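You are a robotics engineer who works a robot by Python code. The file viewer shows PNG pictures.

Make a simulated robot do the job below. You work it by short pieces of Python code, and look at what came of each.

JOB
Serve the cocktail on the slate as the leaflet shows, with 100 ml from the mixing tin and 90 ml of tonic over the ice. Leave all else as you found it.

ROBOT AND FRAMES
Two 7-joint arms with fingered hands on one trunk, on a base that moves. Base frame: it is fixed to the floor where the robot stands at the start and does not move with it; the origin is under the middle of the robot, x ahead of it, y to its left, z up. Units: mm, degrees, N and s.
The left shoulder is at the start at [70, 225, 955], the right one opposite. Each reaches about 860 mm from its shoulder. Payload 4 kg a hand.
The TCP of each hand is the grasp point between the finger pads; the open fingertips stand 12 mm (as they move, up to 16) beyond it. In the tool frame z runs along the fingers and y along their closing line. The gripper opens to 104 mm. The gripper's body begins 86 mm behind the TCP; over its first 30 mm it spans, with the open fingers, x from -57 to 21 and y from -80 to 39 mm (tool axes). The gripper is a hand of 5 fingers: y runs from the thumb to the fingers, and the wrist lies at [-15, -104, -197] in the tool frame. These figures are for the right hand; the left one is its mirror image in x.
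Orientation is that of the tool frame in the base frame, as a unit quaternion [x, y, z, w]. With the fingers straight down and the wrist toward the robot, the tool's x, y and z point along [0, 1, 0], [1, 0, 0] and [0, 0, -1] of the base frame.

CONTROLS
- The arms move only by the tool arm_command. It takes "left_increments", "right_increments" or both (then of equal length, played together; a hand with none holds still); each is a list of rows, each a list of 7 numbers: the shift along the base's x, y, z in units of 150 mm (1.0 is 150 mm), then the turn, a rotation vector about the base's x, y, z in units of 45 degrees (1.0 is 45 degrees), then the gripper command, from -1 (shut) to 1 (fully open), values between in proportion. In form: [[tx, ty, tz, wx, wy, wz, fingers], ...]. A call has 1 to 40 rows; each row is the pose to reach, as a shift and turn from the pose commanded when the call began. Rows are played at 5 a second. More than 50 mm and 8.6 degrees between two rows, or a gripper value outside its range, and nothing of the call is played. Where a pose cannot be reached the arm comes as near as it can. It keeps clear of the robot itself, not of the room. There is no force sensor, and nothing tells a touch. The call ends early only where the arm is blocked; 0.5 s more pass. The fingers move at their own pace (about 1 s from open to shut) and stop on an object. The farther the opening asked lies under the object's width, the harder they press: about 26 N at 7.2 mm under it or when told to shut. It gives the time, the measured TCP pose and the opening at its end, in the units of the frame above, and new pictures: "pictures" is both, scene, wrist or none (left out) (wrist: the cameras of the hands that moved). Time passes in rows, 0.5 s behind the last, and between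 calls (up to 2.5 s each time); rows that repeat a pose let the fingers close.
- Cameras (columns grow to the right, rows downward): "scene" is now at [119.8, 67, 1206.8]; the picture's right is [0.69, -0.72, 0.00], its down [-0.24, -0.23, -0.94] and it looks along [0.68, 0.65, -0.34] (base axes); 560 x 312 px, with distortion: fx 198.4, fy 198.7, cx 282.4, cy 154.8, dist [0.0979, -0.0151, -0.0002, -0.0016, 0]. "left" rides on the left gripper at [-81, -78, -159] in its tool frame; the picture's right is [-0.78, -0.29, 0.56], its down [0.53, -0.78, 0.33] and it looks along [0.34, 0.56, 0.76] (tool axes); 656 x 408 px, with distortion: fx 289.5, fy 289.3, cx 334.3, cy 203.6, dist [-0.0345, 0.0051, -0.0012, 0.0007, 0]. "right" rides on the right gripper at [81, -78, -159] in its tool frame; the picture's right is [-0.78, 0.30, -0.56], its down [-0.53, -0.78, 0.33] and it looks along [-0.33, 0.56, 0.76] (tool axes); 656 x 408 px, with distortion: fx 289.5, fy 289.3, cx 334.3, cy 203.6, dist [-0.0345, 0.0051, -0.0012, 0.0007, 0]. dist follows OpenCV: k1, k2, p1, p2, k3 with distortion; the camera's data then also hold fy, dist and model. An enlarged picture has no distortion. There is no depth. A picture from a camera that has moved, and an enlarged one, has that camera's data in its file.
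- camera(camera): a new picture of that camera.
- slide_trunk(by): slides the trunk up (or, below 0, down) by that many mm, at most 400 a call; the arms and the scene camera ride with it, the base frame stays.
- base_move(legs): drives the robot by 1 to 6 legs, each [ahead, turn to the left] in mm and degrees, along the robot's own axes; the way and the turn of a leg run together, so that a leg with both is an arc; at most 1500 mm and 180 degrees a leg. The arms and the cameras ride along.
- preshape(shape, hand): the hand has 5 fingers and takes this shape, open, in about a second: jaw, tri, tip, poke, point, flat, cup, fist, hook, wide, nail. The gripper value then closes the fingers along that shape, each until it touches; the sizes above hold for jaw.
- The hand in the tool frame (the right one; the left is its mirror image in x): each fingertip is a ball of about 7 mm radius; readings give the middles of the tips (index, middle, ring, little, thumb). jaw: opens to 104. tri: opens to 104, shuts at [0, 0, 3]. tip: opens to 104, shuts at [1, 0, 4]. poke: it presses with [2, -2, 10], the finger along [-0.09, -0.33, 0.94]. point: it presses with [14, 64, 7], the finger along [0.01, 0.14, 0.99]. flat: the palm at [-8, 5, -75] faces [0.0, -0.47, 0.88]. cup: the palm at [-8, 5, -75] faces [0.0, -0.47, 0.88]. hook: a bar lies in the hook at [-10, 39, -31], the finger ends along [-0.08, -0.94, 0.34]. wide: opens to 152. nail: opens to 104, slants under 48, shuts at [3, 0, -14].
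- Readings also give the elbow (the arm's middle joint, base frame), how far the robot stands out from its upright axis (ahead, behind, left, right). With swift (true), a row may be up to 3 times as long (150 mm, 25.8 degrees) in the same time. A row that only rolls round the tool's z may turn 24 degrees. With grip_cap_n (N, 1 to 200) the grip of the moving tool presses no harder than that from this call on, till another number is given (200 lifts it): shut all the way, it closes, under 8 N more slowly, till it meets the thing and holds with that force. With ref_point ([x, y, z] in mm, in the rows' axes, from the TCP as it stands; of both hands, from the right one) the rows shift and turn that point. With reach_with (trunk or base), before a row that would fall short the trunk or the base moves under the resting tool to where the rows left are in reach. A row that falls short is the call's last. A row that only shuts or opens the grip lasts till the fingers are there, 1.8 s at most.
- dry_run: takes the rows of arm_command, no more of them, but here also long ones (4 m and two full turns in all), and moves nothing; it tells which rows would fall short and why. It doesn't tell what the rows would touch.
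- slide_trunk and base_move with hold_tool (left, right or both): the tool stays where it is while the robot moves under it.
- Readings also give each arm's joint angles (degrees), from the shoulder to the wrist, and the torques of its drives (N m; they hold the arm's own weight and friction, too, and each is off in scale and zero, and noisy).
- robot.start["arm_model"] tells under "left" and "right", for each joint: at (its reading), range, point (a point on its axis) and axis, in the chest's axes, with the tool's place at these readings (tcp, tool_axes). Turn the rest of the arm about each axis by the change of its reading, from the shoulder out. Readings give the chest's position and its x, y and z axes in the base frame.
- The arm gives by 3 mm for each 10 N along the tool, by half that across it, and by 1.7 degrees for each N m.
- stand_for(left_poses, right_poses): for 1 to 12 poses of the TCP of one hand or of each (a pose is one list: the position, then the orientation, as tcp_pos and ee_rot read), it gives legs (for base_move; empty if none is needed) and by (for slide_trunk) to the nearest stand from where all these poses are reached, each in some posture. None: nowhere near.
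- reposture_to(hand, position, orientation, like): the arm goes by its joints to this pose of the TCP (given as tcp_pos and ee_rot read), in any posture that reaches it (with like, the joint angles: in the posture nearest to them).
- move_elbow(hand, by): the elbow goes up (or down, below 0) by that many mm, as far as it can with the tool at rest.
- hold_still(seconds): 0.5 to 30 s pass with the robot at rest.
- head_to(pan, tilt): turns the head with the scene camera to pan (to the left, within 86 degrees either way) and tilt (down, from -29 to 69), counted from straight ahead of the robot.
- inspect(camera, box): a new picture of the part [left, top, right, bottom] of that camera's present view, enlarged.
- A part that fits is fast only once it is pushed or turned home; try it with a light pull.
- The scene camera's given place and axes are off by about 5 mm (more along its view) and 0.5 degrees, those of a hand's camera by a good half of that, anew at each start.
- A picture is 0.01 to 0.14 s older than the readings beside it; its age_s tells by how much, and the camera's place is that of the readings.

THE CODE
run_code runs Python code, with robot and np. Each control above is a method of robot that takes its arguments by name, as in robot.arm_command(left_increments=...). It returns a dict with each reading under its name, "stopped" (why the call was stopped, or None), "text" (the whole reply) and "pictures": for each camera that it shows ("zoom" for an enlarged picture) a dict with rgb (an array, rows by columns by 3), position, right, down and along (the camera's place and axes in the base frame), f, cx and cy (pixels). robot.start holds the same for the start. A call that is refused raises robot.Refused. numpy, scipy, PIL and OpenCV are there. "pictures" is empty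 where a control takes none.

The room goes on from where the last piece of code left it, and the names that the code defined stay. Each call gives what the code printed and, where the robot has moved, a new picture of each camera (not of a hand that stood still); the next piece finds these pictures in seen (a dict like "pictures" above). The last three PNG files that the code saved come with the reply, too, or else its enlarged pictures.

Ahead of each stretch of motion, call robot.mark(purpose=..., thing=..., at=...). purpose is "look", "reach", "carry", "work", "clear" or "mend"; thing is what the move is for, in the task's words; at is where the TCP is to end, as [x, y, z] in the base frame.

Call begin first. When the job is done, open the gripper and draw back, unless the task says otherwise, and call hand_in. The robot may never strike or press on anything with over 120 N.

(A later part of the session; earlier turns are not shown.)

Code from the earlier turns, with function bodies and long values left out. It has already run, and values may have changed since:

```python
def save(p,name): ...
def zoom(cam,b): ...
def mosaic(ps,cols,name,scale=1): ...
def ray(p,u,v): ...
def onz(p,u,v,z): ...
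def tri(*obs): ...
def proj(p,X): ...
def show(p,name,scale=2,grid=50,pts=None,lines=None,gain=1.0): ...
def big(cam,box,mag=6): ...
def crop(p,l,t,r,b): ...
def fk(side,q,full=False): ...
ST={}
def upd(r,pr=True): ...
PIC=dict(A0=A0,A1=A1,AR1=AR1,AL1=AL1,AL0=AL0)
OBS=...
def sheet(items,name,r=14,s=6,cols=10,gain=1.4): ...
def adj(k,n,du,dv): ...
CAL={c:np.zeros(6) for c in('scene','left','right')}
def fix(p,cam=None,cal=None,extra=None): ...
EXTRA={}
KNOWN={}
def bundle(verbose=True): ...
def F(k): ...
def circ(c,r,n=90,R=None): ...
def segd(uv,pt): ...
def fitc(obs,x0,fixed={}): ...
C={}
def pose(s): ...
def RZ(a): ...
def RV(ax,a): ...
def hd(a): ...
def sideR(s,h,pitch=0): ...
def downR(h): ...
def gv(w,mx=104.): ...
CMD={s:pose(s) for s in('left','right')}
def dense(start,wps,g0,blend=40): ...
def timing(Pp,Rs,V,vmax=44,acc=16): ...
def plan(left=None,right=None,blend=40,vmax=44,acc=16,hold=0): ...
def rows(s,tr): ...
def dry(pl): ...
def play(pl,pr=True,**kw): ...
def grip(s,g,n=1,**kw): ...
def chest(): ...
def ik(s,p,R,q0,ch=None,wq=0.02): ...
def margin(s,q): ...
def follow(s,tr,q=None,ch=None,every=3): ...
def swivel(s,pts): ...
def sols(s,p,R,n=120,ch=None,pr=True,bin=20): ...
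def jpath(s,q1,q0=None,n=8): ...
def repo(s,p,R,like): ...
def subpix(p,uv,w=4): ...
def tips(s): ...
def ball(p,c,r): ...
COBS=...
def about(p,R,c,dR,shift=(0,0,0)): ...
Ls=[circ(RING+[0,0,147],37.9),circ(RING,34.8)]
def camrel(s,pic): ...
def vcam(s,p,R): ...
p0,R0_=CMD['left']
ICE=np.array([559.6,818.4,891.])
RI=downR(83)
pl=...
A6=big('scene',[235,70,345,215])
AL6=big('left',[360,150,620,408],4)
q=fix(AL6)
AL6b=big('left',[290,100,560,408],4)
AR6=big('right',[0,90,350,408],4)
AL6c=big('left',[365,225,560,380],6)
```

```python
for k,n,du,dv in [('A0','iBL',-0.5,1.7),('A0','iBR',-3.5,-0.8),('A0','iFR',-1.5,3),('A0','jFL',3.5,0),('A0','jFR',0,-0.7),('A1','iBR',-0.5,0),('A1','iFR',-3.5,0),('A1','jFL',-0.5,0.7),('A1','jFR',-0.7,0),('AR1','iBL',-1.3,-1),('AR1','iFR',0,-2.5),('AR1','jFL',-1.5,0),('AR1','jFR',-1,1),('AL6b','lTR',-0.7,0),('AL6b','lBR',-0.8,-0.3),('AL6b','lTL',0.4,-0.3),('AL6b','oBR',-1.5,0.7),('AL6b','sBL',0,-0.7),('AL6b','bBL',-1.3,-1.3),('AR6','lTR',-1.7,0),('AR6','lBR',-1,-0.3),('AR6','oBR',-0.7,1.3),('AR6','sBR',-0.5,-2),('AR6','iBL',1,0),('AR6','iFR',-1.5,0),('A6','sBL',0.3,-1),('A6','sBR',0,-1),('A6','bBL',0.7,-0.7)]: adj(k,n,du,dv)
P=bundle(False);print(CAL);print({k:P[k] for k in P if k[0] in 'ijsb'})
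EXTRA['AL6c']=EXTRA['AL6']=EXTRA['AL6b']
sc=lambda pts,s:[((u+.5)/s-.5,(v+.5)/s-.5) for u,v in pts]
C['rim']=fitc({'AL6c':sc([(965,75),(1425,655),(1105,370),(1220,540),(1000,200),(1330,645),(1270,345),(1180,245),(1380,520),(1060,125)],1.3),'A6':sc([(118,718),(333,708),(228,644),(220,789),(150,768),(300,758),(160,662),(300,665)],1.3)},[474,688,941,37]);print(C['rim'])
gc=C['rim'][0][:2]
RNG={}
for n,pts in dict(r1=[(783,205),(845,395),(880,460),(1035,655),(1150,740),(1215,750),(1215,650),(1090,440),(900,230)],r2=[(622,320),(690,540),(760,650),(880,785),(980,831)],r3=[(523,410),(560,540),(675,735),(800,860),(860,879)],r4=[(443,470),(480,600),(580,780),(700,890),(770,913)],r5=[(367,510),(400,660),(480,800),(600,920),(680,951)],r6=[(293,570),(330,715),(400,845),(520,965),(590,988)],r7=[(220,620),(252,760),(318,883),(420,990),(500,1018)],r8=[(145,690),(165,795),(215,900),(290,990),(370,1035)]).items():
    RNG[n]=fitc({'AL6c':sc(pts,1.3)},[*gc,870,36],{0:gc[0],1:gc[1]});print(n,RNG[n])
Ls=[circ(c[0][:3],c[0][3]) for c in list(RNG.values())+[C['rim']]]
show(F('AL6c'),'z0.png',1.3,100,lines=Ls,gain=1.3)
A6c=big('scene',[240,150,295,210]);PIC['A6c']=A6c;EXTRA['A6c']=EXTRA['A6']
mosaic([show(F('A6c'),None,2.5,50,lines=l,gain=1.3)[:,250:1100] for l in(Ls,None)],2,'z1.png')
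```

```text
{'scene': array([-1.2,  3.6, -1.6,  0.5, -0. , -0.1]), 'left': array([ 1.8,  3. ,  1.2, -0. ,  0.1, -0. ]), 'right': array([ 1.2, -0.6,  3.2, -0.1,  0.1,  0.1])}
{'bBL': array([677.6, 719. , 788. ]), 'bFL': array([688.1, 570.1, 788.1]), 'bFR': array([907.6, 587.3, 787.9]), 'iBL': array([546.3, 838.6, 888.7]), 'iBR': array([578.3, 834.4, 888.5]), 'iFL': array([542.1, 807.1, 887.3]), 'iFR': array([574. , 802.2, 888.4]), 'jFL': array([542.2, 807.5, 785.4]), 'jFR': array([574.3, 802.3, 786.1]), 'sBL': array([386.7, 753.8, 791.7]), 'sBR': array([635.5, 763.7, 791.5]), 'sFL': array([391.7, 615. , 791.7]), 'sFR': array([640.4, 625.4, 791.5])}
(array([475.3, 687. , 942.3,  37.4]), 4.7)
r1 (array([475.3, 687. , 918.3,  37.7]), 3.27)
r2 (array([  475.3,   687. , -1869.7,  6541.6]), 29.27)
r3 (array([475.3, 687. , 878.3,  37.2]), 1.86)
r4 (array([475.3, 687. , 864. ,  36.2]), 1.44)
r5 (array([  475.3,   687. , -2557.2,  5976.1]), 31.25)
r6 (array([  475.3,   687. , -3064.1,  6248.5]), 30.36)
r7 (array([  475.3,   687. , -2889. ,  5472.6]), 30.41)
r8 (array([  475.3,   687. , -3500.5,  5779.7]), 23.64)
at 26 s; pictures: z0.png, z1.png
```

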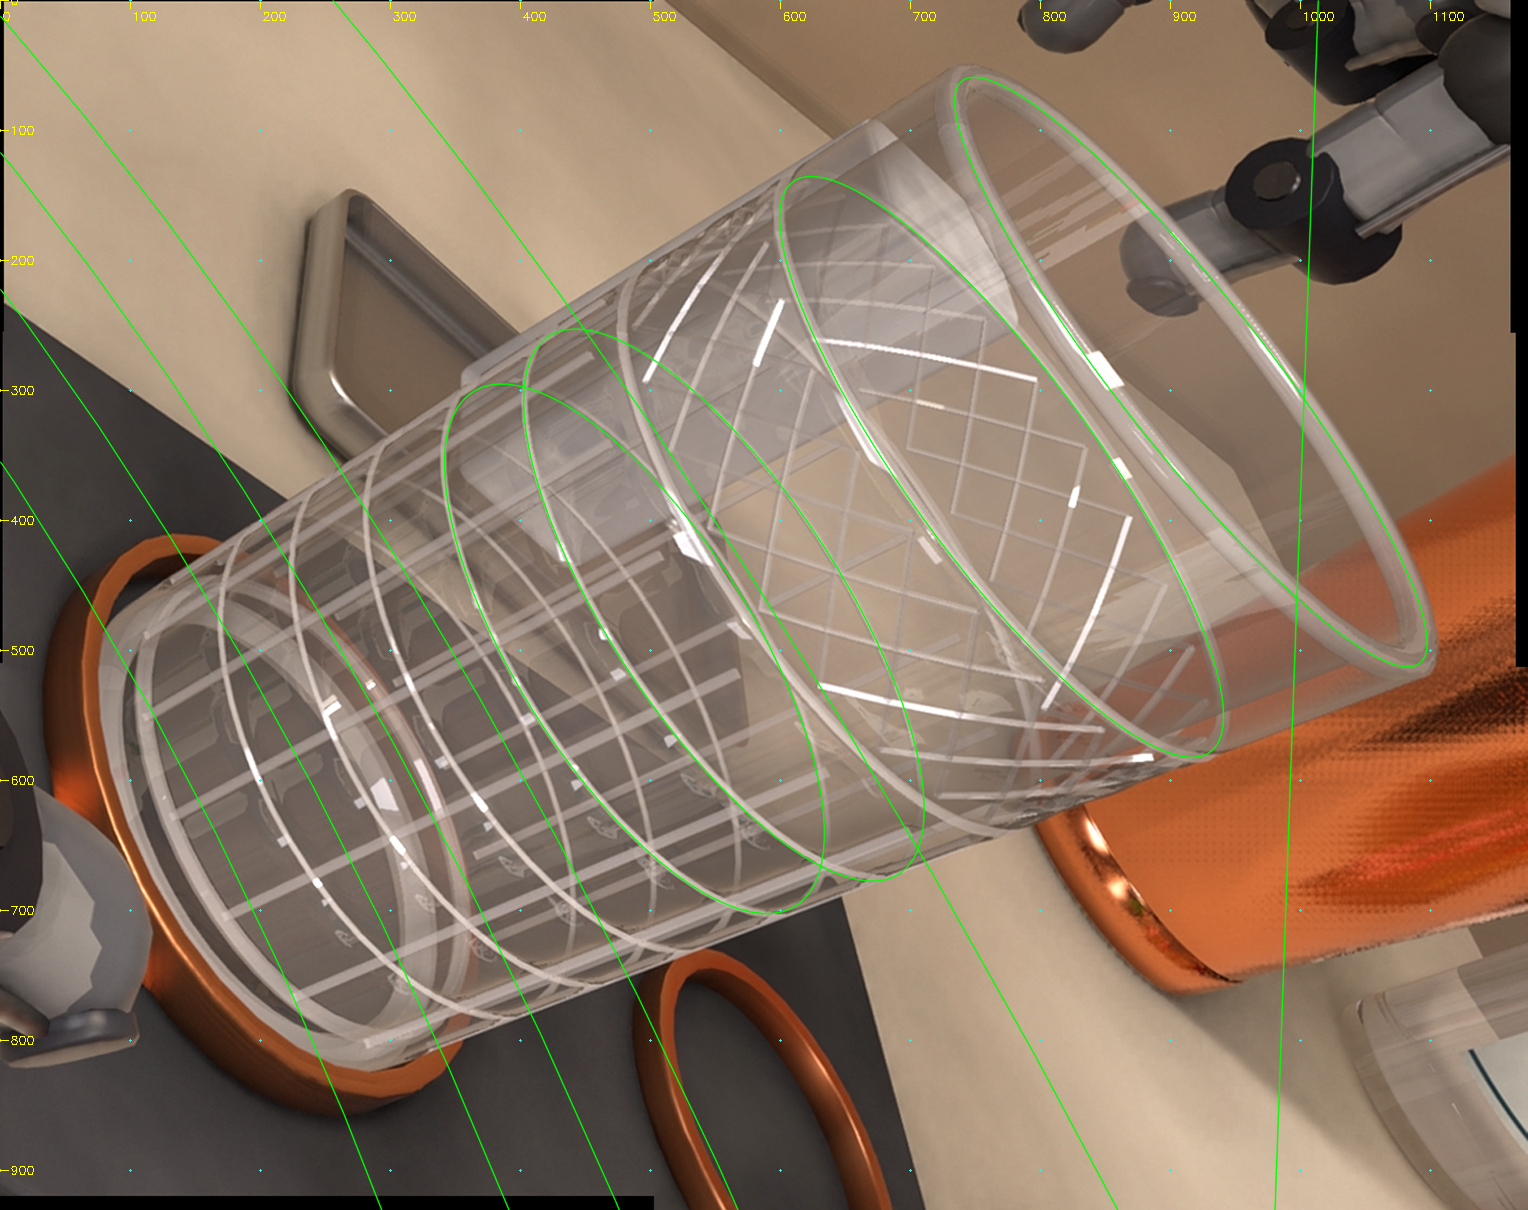

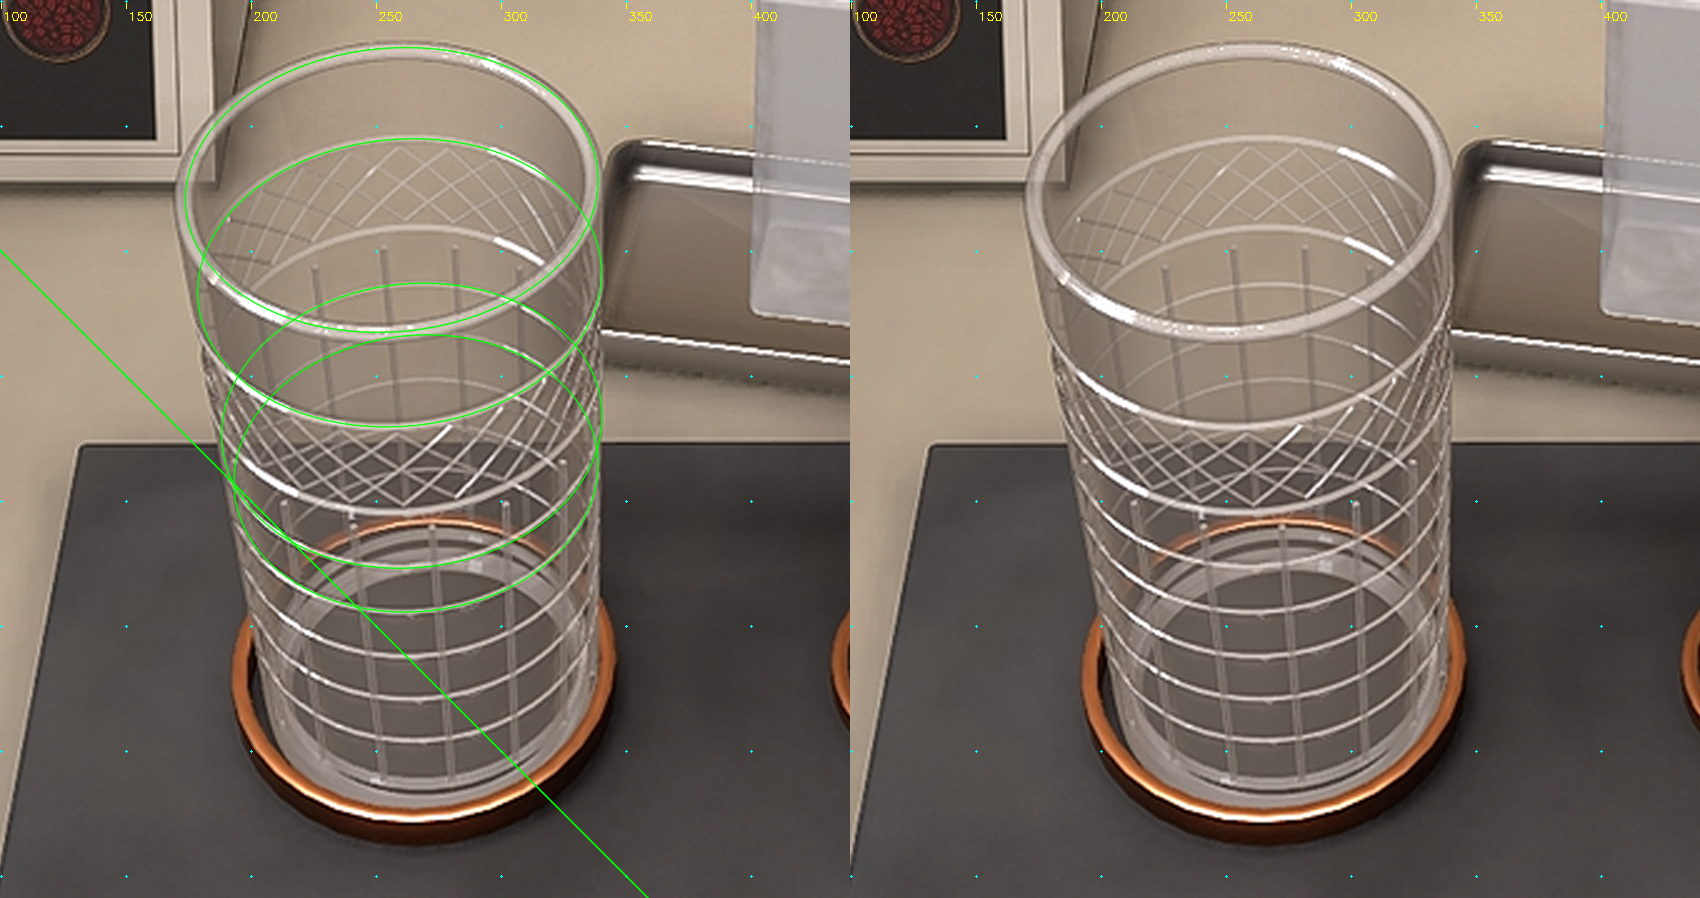

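```python
GC=np.array([475.0,687.0,942.0])
ICE=np.array([560.3,820.5,888.4])
pl=plan(right=[(ICE+[0,0,-3.8],downR(82.5),gv(48),0.5)])
play(pl)
grip('right',-1,grip_cap_n=9)
def look(name='z0.png',sb=None,lb=None,rb=None,lines=[],tipof=None,mag=5,scale=1.3):
    out={}
    for i,(cam,b) in enumerate((('scene',sb),('left',lb),('right',rb))):
        if b is None: continue
        p=fix(big(cam,b,6 if cam=='scene' else mag),extra=EX.get(cam));out[cam]=p
        L=list(lines)+([ball(p,t,7) for t in tips(tipof)[[0,4]]] if tipof else [])
        s=min(2.0,1300/p['rgb'].shape[1],900/p['rgb'].shape[0]);s=np.floor(s*4)/4
        show(p,'z%d.png'%i,s,50,lines=L,gain=1.3 if cam!='right' else 1.1);print(cam,'shown x',s)
    return out
EX={'left':EXTRA['AL6b'],'scene':EXTRA['A6']}
V7=look(rb=[260,160,420,330],lb=[440,195,600,300],tipof='right')
```

```text
right t 27.2 tcp [558.6 818.6 884.2] err [-1.7 -1.9 -0.4] rot err [0.1 0.2 0.3] w 47.6 q [96.0, 15.8, -103.0, 79.5, -119.4, 70.8, -98.7] el [828.4, 559.9, 1134.6]
right t 28.7 tcp [558.8 818.6 883.9] err [-1.5 -1.9 -0.7] rot err [0.1 0.1 0.3] w 29.2 q [95.9, 15.8, -103.0, 79.5, -119.4, 70.7, -98.7] el [828.0, 562.2, 1134.1]
tips [[-0.1, 21.3, 3.6], [-8.7, -4.0, -52.6], [-25.2, -7.7, -60.1], [-36.5, -8.1, -65.7], [0.2, -23.0, 3.1]]
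left shown x 1.5
right shown x 1.0
at 29 s; pictures: scene, right, z1.png, z2.png
```

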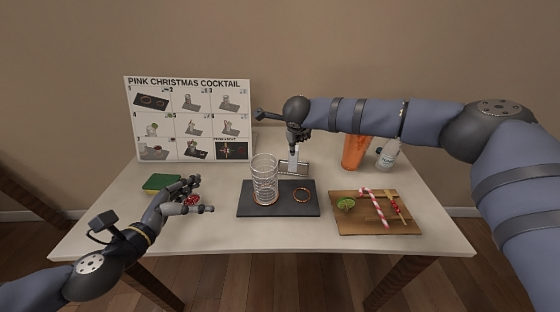

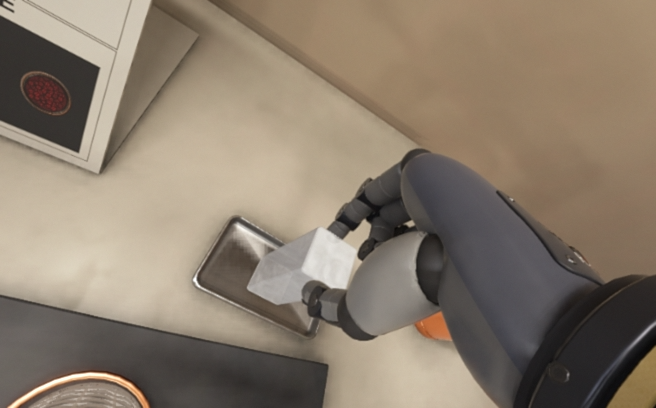

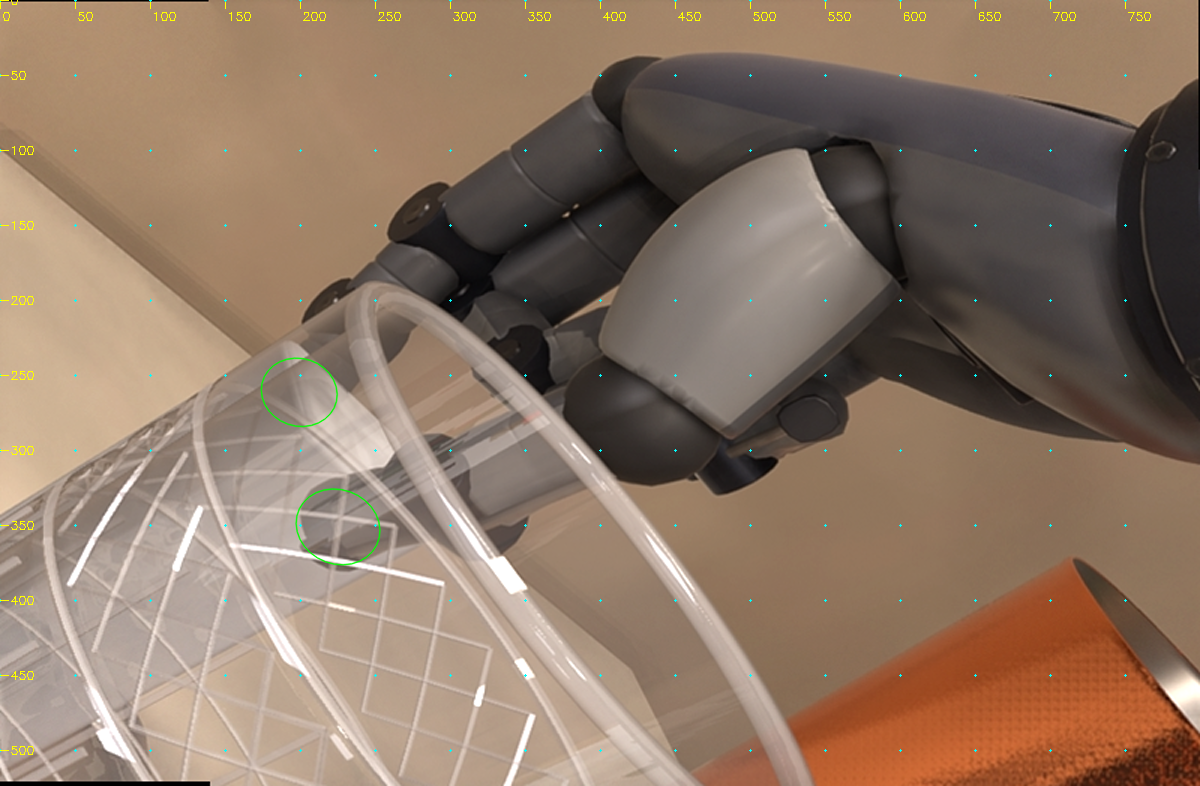

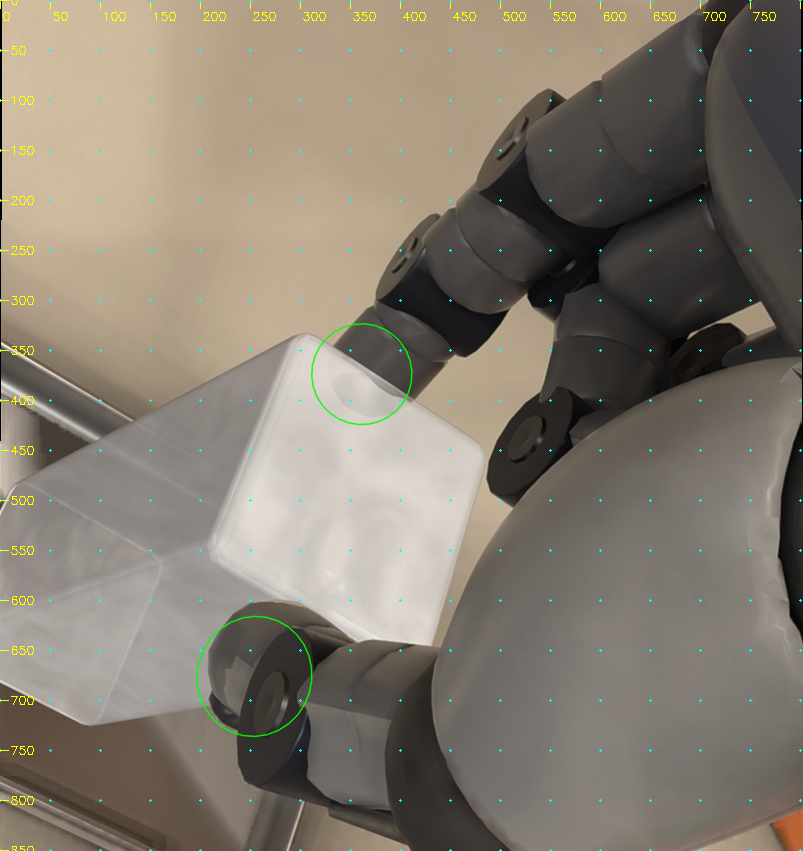

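```python
robot.mark(purpose='carry',thing='ice',at=[475,687,930])
p0,R0_=CMD['right'];RI=downR(92.3)
pl=plan(right=[(p0+[0,0,60],None,None,0.8),((530,775,1072),None,None),((GC[0]+0.5,GC[1]+1,1072),RI,None,0.8),((GC[0]+0.5,GC[1]+1,962),None,None,0.7)],blend=28)
for p,R,g in pl['right']: print(p,round(np.linalg.norm(p[:2]-GC[:2])),end=' | ')
dry(pl)
```

```text
[560.3 820.5 895.6] 158 | [560.2 820.4 922.8] 158 | [556.6 815.  958.6] 152 | [547.3 801.  999.2] 135 | [ 537.7  786.5 1039.7] 118 | [ 524.5  766.1 1068.7] 93 | [ 505.9  736.5 1072. ] 58 | [ 487.2  706.7 1071.6] 23 | [ 475.8  688.5 1051. ] 2 | [ 475.5  688.  1020.1] 1 | [475.5 688.  990.5] 1 | [475.5 688.  970.6] 1 | [475.5 688.  962. ] 1 | {'right': 13} every row is in reach
right fingertips at the last pose, as now bent (base frame): [[474.0, 708.0, 958.0], [484.0, 684.0, 1014.0], [500.0, 681.0, 1022.0], [511.0, 681.0, 1028.0], [476.0, 664.0, 959.0]]
at 29 s; pictures: scene
```

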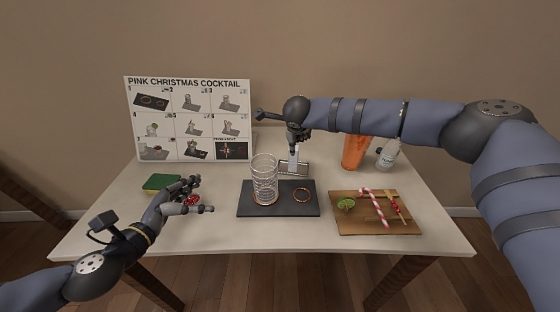

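```python
pl=plan(right=[(p0+[0,0,60],None,None,0.7),((530,775,1068),None,None,0.85),((GC[0]+1,GC[1]+1.5,1068),RI,None,0.7),((GC[0]+1,GC[1]+1.5,1050),None,None,0.5)],blend=22)
play(pl)
def boxl(c,w,h,yaw,R=None):
    q=np.array([[1,1],[1,-1],[-1,-1],[-1,1],[1,1]])*w/2;q=RZ(yaw).apply(np.c_[q,np.zeros(5)]);return [np.array(c)+q,np.array(c)+q-[0,0,h]]
RIM=circ(GC,37.4)
V8=look(sb=[225,70,305,175],rb=[170,160,420,380],lb=[470,130,656,330],tipof='right',lines=[RIM]+boxl(pose('right')[0]+[0,0,4],32,103,2.3),mag=4)
```

```text
right t 31.4 tcp [ 473.8  689.  1048.9] err [-2.2  0.5 -1.1] rot err [0.1 0.  0.1] w 29.2 q [113.3, 11.2, -91.8, 95.1, -103.8, 86.4, -96.1] el [801.1, 539.5, 1232.2]
scene shown x 1.25
left shown x 1.0
right shown x 1.0
at 31 s; pictures: scene, right, z0.png, z1.png, z2.png
```

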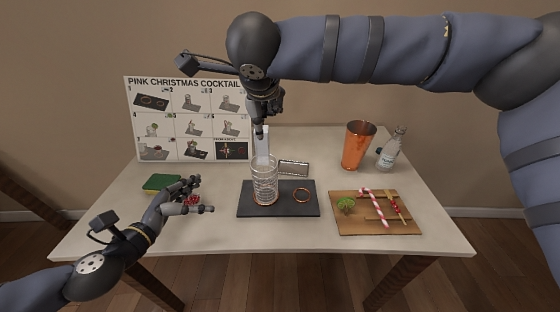

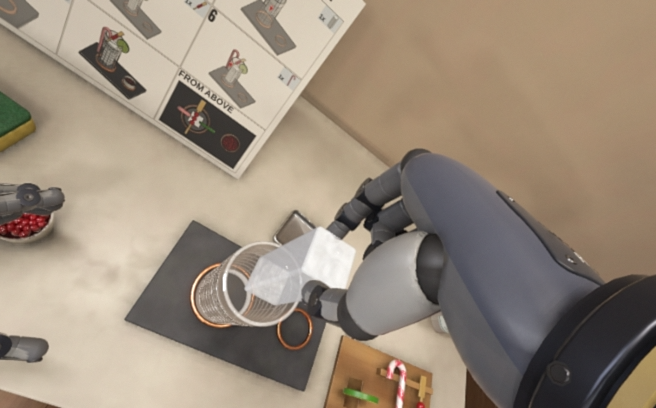

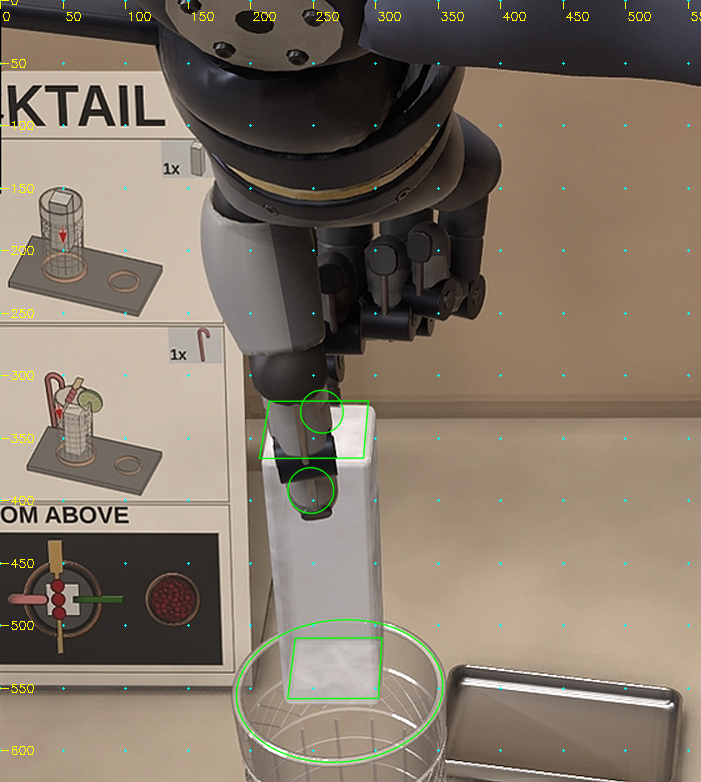

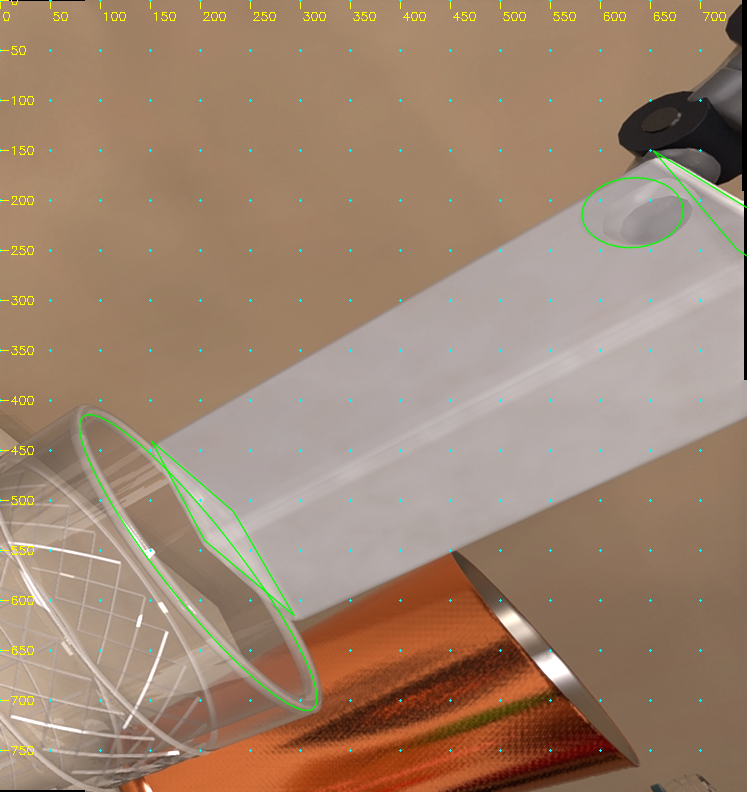

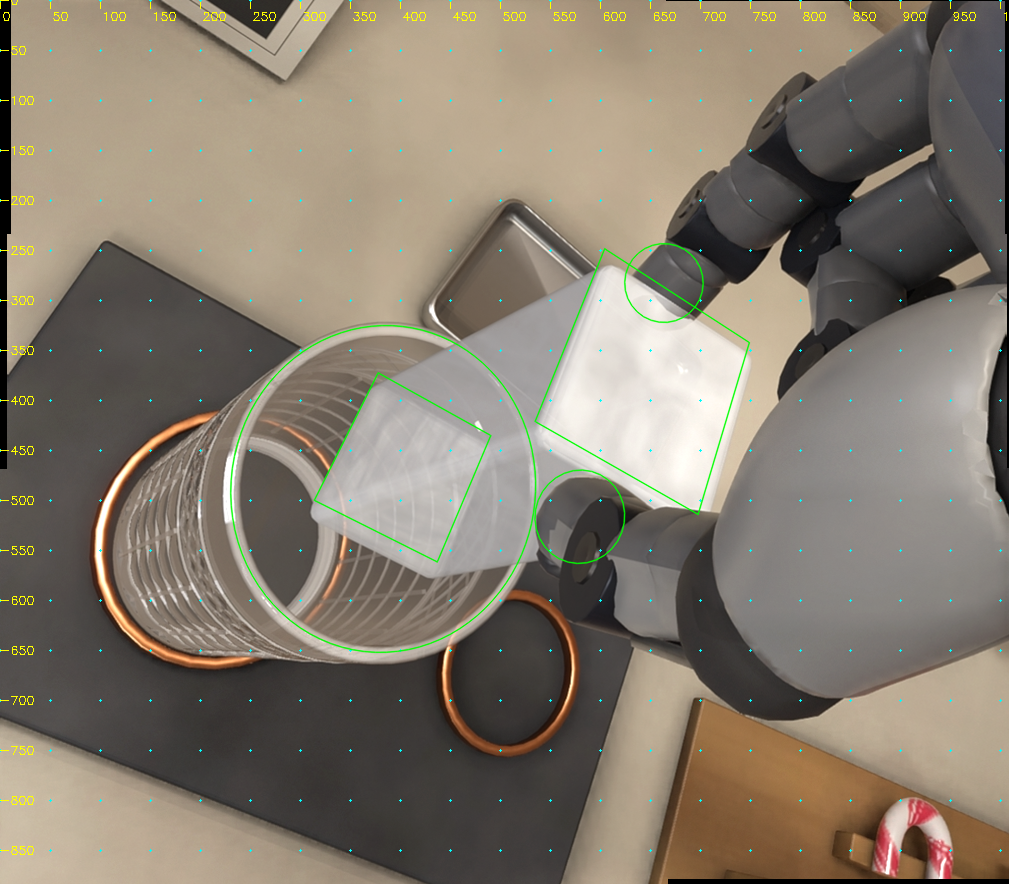

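```python
pr_,Rr_=pose('right')
def totool(X,s='right'): p,R=pose(s);return R.inv().apply(np.array(X)-p)
def onplane(p,u,v,X0,n):
    o,d=ray(p,u,v);return o+d*((np.array(X0)-o)@n)/(d@n)
q=V8['right']
for n,uv,x in [('DIP',(691,204),7.5),('PIP',(774,112),10),('thumbIP',(587,556),9),('thumbIP top',(607,500),9),('thumbIP bot',(568,602),9),('DIP a',(710,171),7.5),('DIP b',(670,240),7.5),('thumbMCP',(712,620),6)]:
    print(n,totool(onplane(q,*uv,pr_+Rr_.apply([x,0,0]),Rr_.apply([1,0,0]))))
print(totool(tri((V8['right'],691,204),(V8['left'],660,119))[0]),tri((V8['right'],691,204),(V8['left'],660,119))[1])
AR8=fix(big('right',[325,335,480,408],4));AR8full=fix(big('right',[120,60,460,408],3))
```

```text
DIP [  7.5  27.8 -11.9]
PIP [ 10.   35.7 -34.1]
thumbIP [  9.  -35.3 -21.3]
thumbIP top [  9.  -27.5 -21.5]
thumbIP bot [  9.  -41.4 -20.5]
DIP a [  7.5  33.9 -14.5]
DIP b [ 7.5 21.4 -9. ]
thumbMCP [  6.  -43.5 -49.2]
[  7.6  29.5 -10.6] [1.0, 1.0]
at 31 s; pictures: 228_zoom.png, 229_zoom.png, 230_zoom.png
```

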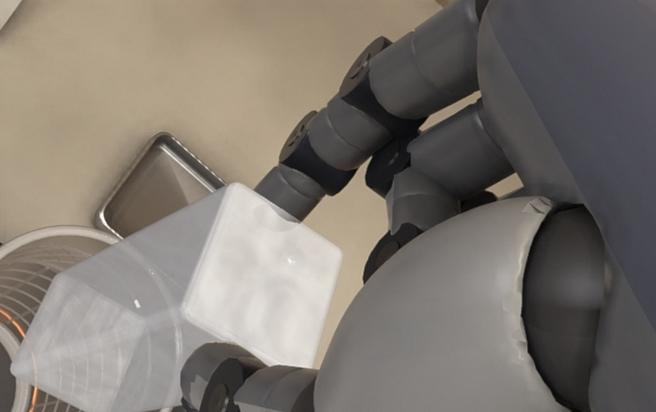

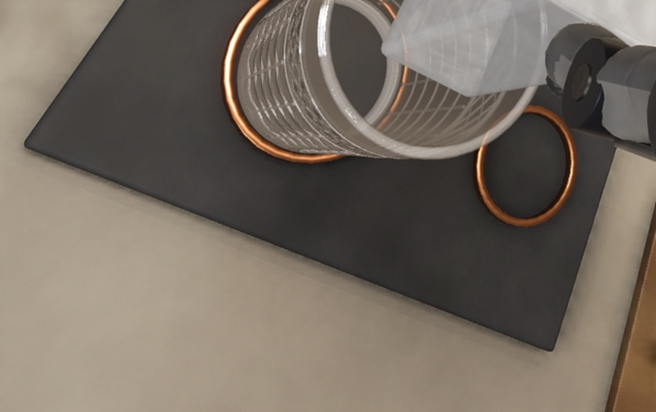

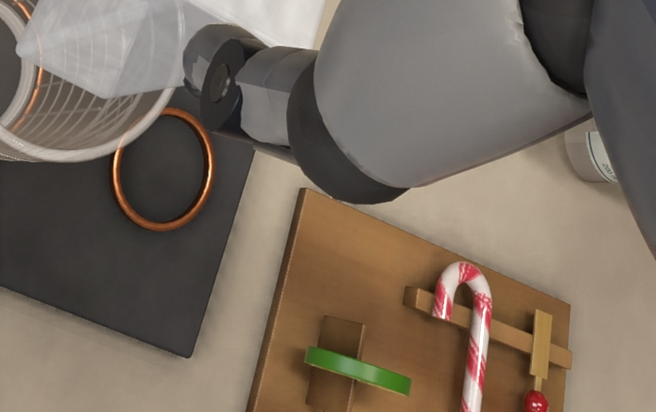

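```python
p0,R0_=CMD['right']
play(plan(right=[((476.3,688.3,965),None,None,0.7),((476.3,688.3,941),None,None,0.3)]))
V9=look(sb=[240,135,295,185],rb=[240,190,400,350],lb=[450,215,570,330],tipof='right',lines=[RIM],mag=6)
```

```text
right t 33.2 tcp [475.6 687.6 941.4] err [-0.7 -0.7  0.4] rot err [0.  0.  0.1] w 29.2 q [104.3, 11.3, -99.7, 100.5, -114.8, 80.6, -87.4] el [804.0, 560.7, 1186.9]
scene shown x 2.0
left shown x 1.25
right shown x 0.75
at 33 s; pictures: scene, right, z0.png, z1.png, z2.png
```

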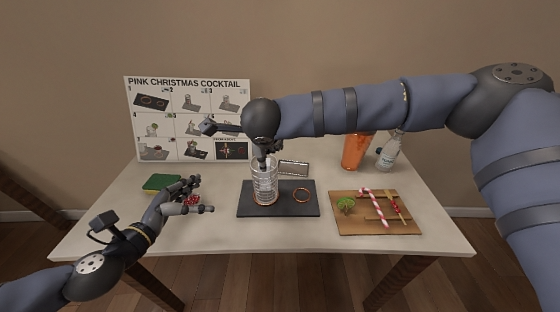

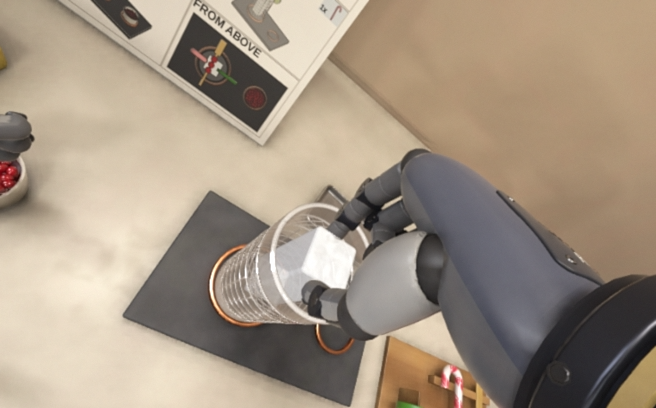

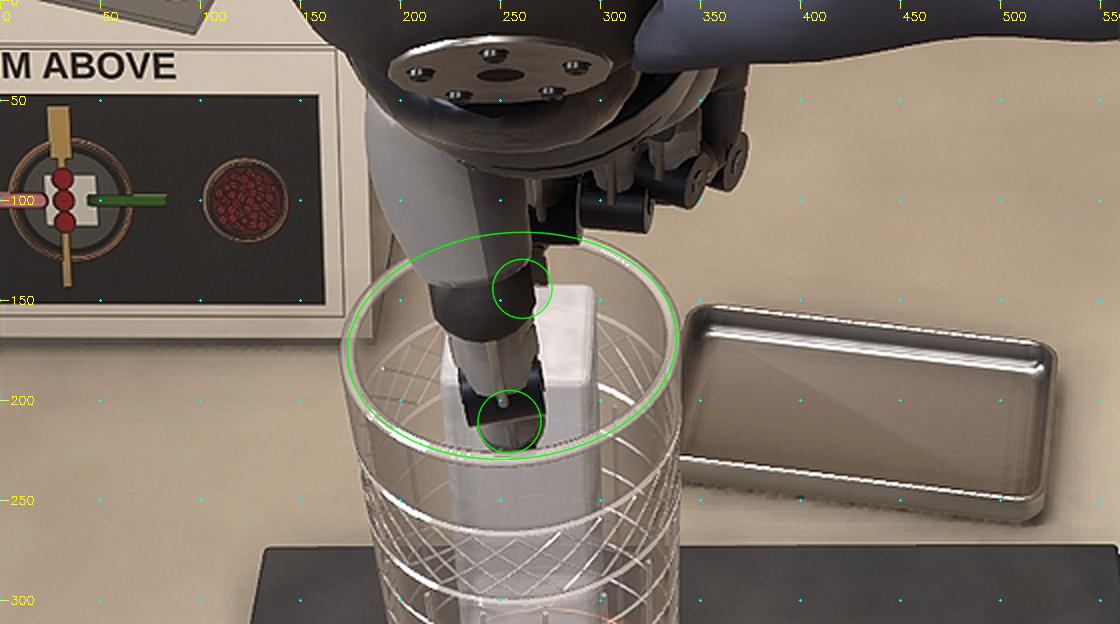

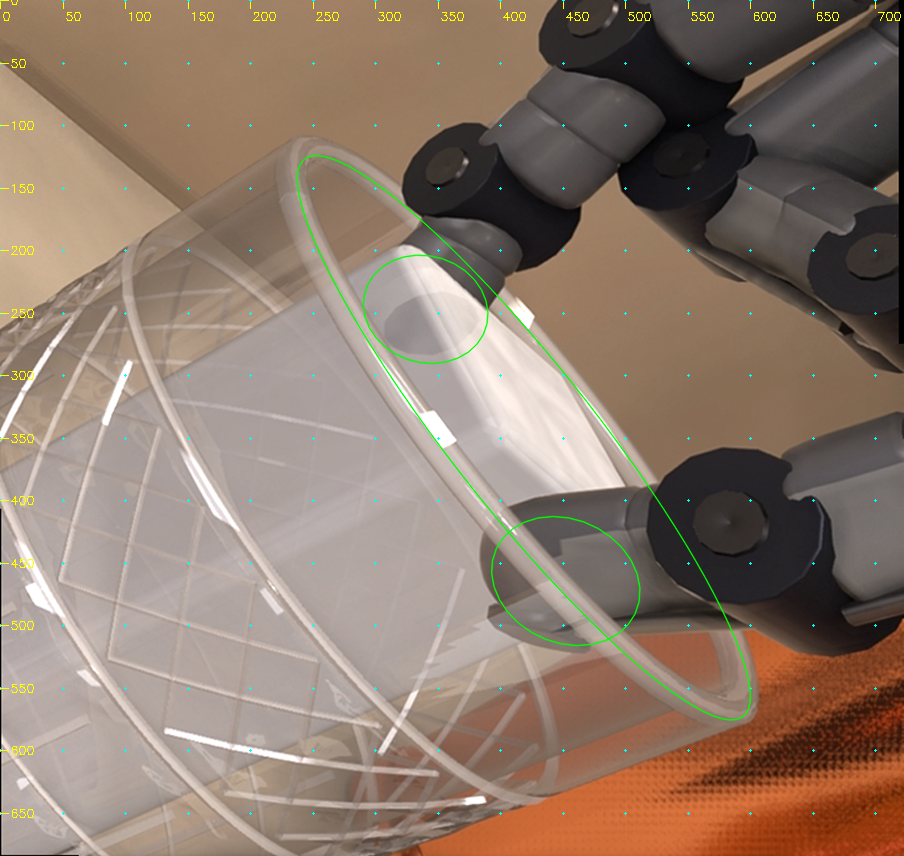

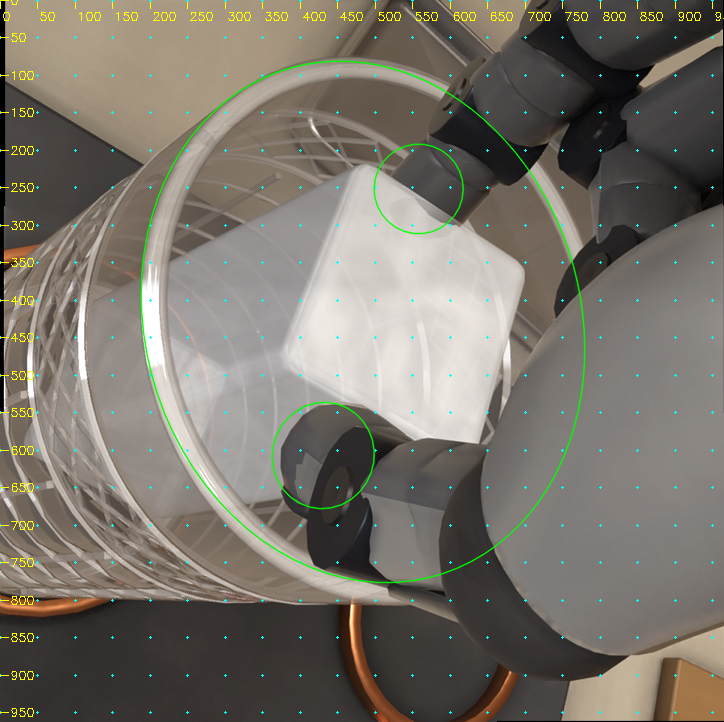

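```python
p0,R0_=CMD['right']
play(plan(right=[(p0+[0,0.3,-6],None,None,0.12)]))
grip('right',-1,n=3,grip_cap_n=1)
V10=look(sb=[240,135,295,210],lb=[365,215,570,380],tipof='right',lines=[RIM],mag=5)
```

```text
right t 34.0 tcp [475.6 688.5 937.3] err [-0.7 -0.1  2.3] rot err [0.1 0.  0.1] w 28.8 q [103.9, 11.0, -100.1, 100.5, -115.4, 80.4, -86.8] el [801.8, 559.5, 1181.1]
right t 35.1 tcp [474.6 687.1 934.6] err [-1.7 -1.5 -0.4] rot err [0.  0.  0.1] w 20.0 q [103.8, 11.0, -100.1, 100.5, -115.5, 80.3, -86.8] el [800.9, 558.8, 1177.8]
tips [[-0.4, 17.3, 3.9], [-7.5, -4.3, -48.7], [-24.4, -7.3, -57.9], [-35.5, -7.6, -64.2], [-0.2, -17.9, 3.3]]
scene shown x 2.0
left shown x 1.0
at 36 s; pictures: scene, right, z0.png, z1.png
```

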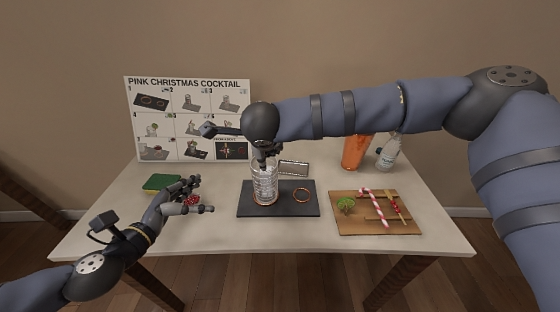

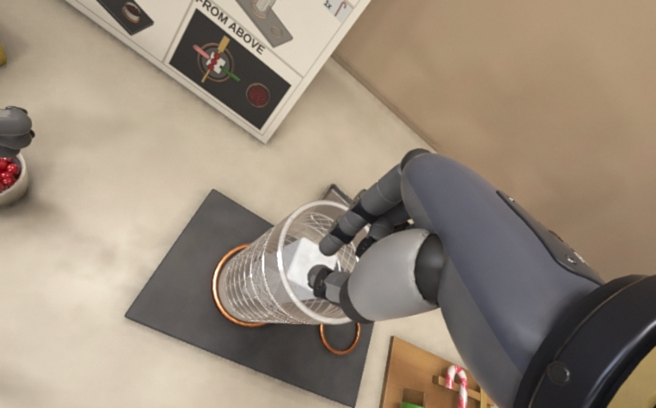

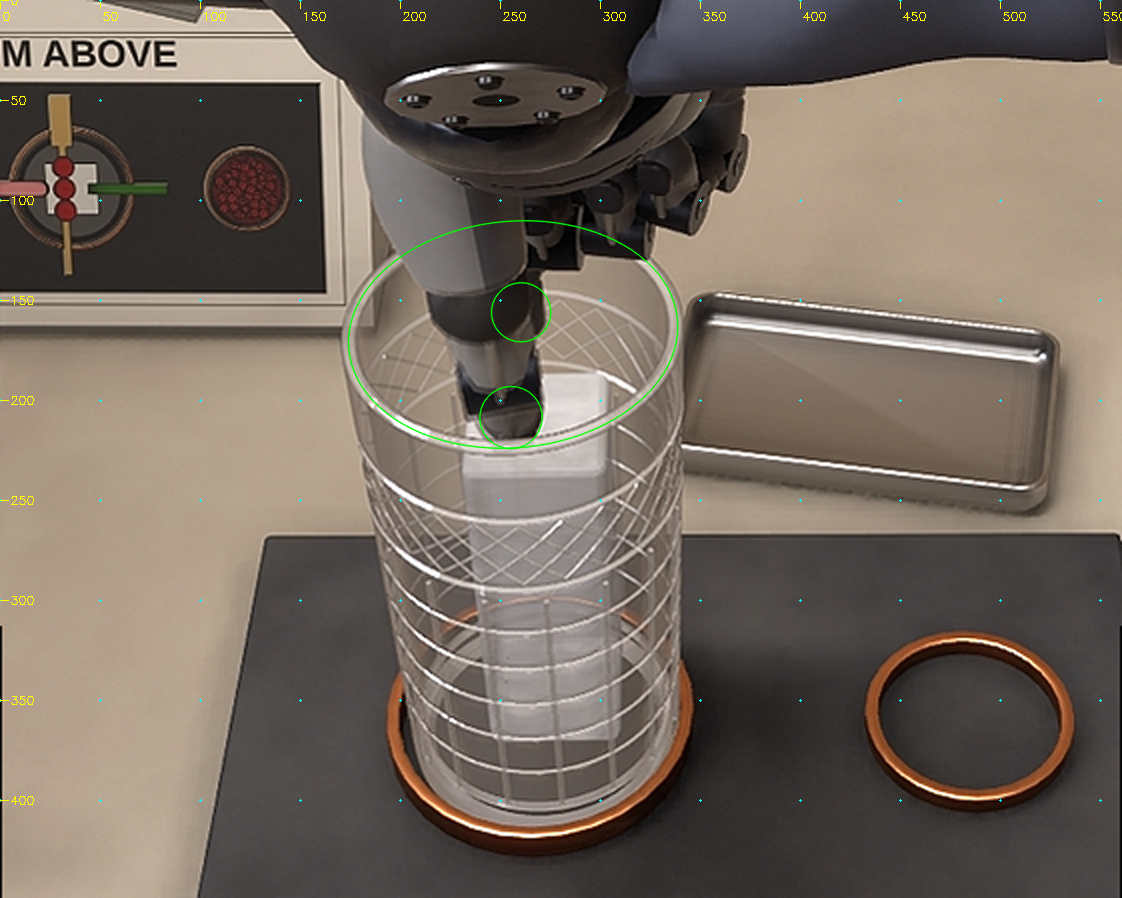

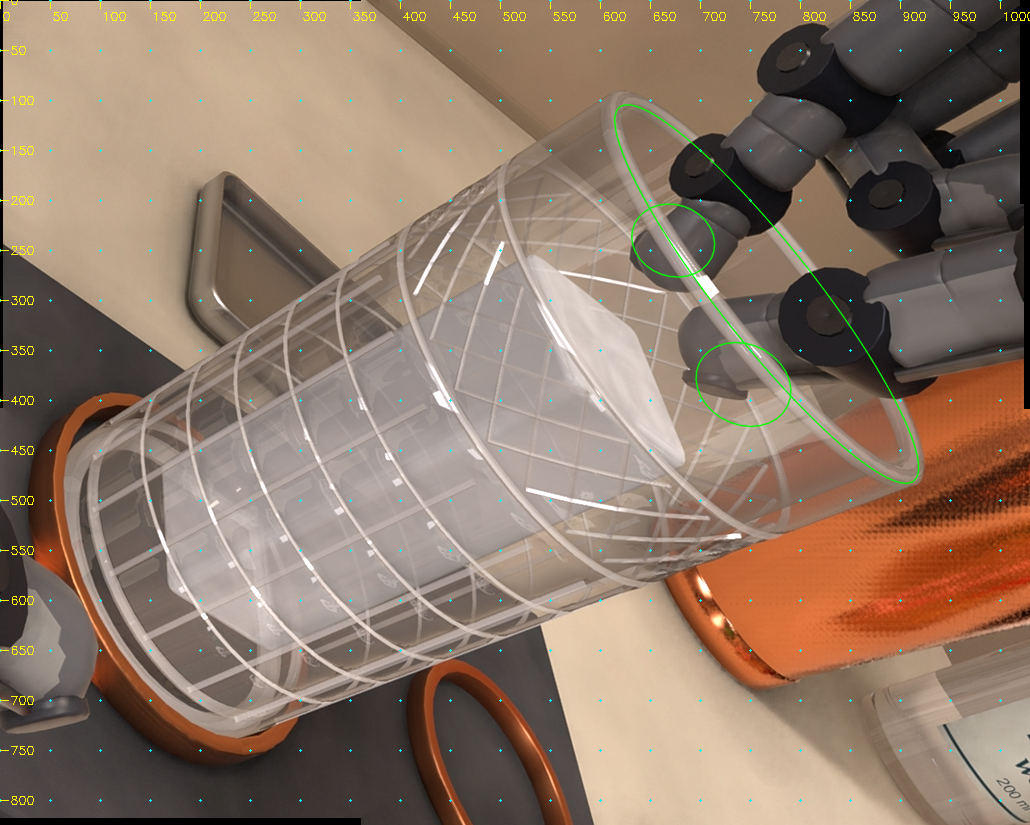

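```python
COBS['tin']={'A1':[(1082,62),(1259.5,92),(1150,28.5),(1200,123),(1120,106),(1220,47)],'A0':[(1152,94),(1120,85),(1120,105.5)],'AL6':[(886,475),(960,535),(940,572),(1020,615),(1010,645)]}
COBS['tinb']={'A1':[(1052,305),(1075,327),(1110,336),(1140,329)],'A0':[(1069,280),(1085,290),(1105,292),(1130,287)],'AL6':[(553,720),(580,770),(625,800)]}
COBS['bot']={'A1':[(1373,76),(1428.5,81),(1397,63),(1405,94)],'A0':[(1186,69),(1215,68),(1200,65),(1200,72.5)]}
COBS['botb']={'A1':[(1253,310),(1275,330),(1305,339),(1335,328)],'A0':[(1176,247),(1200,256),(1226,250)],'AL6':[(712,815),(735,875),(780,919)]}
for k in('tin','tinb','bot','botb'): C[k]=fitc(COBS[k],C[k][0]);print(k,C[k])
PIC['AR8']=AR8full
Lg=big('scene',[325,180,425,238]);PIC['Lg']=Lg;EXTRA['Lg']=EXTRA['A6'];show(F('Lg'),'z0.png',2.5,50,gain=1.3)
show(crop(F('A0'),1150,250,1450,400),'z1.png',5,50,gain=1.3)
show(F('AR8'),'z2.png',1.25,50)
```

```text
tin (array([777.4, 850.8, 951.8,  46.2]), 3.7)
tinb (array([776.8, 848.9, 781.3,  31.2]), 1.05)
bot (array([895.1, 841.1, 958. ,  14.1]), 0.67)
botb (array([895.4, 840.5, 784.2,  24.7]), 1.42)
at 36 s; pictures: z0.png, z1.png, z2.png
```

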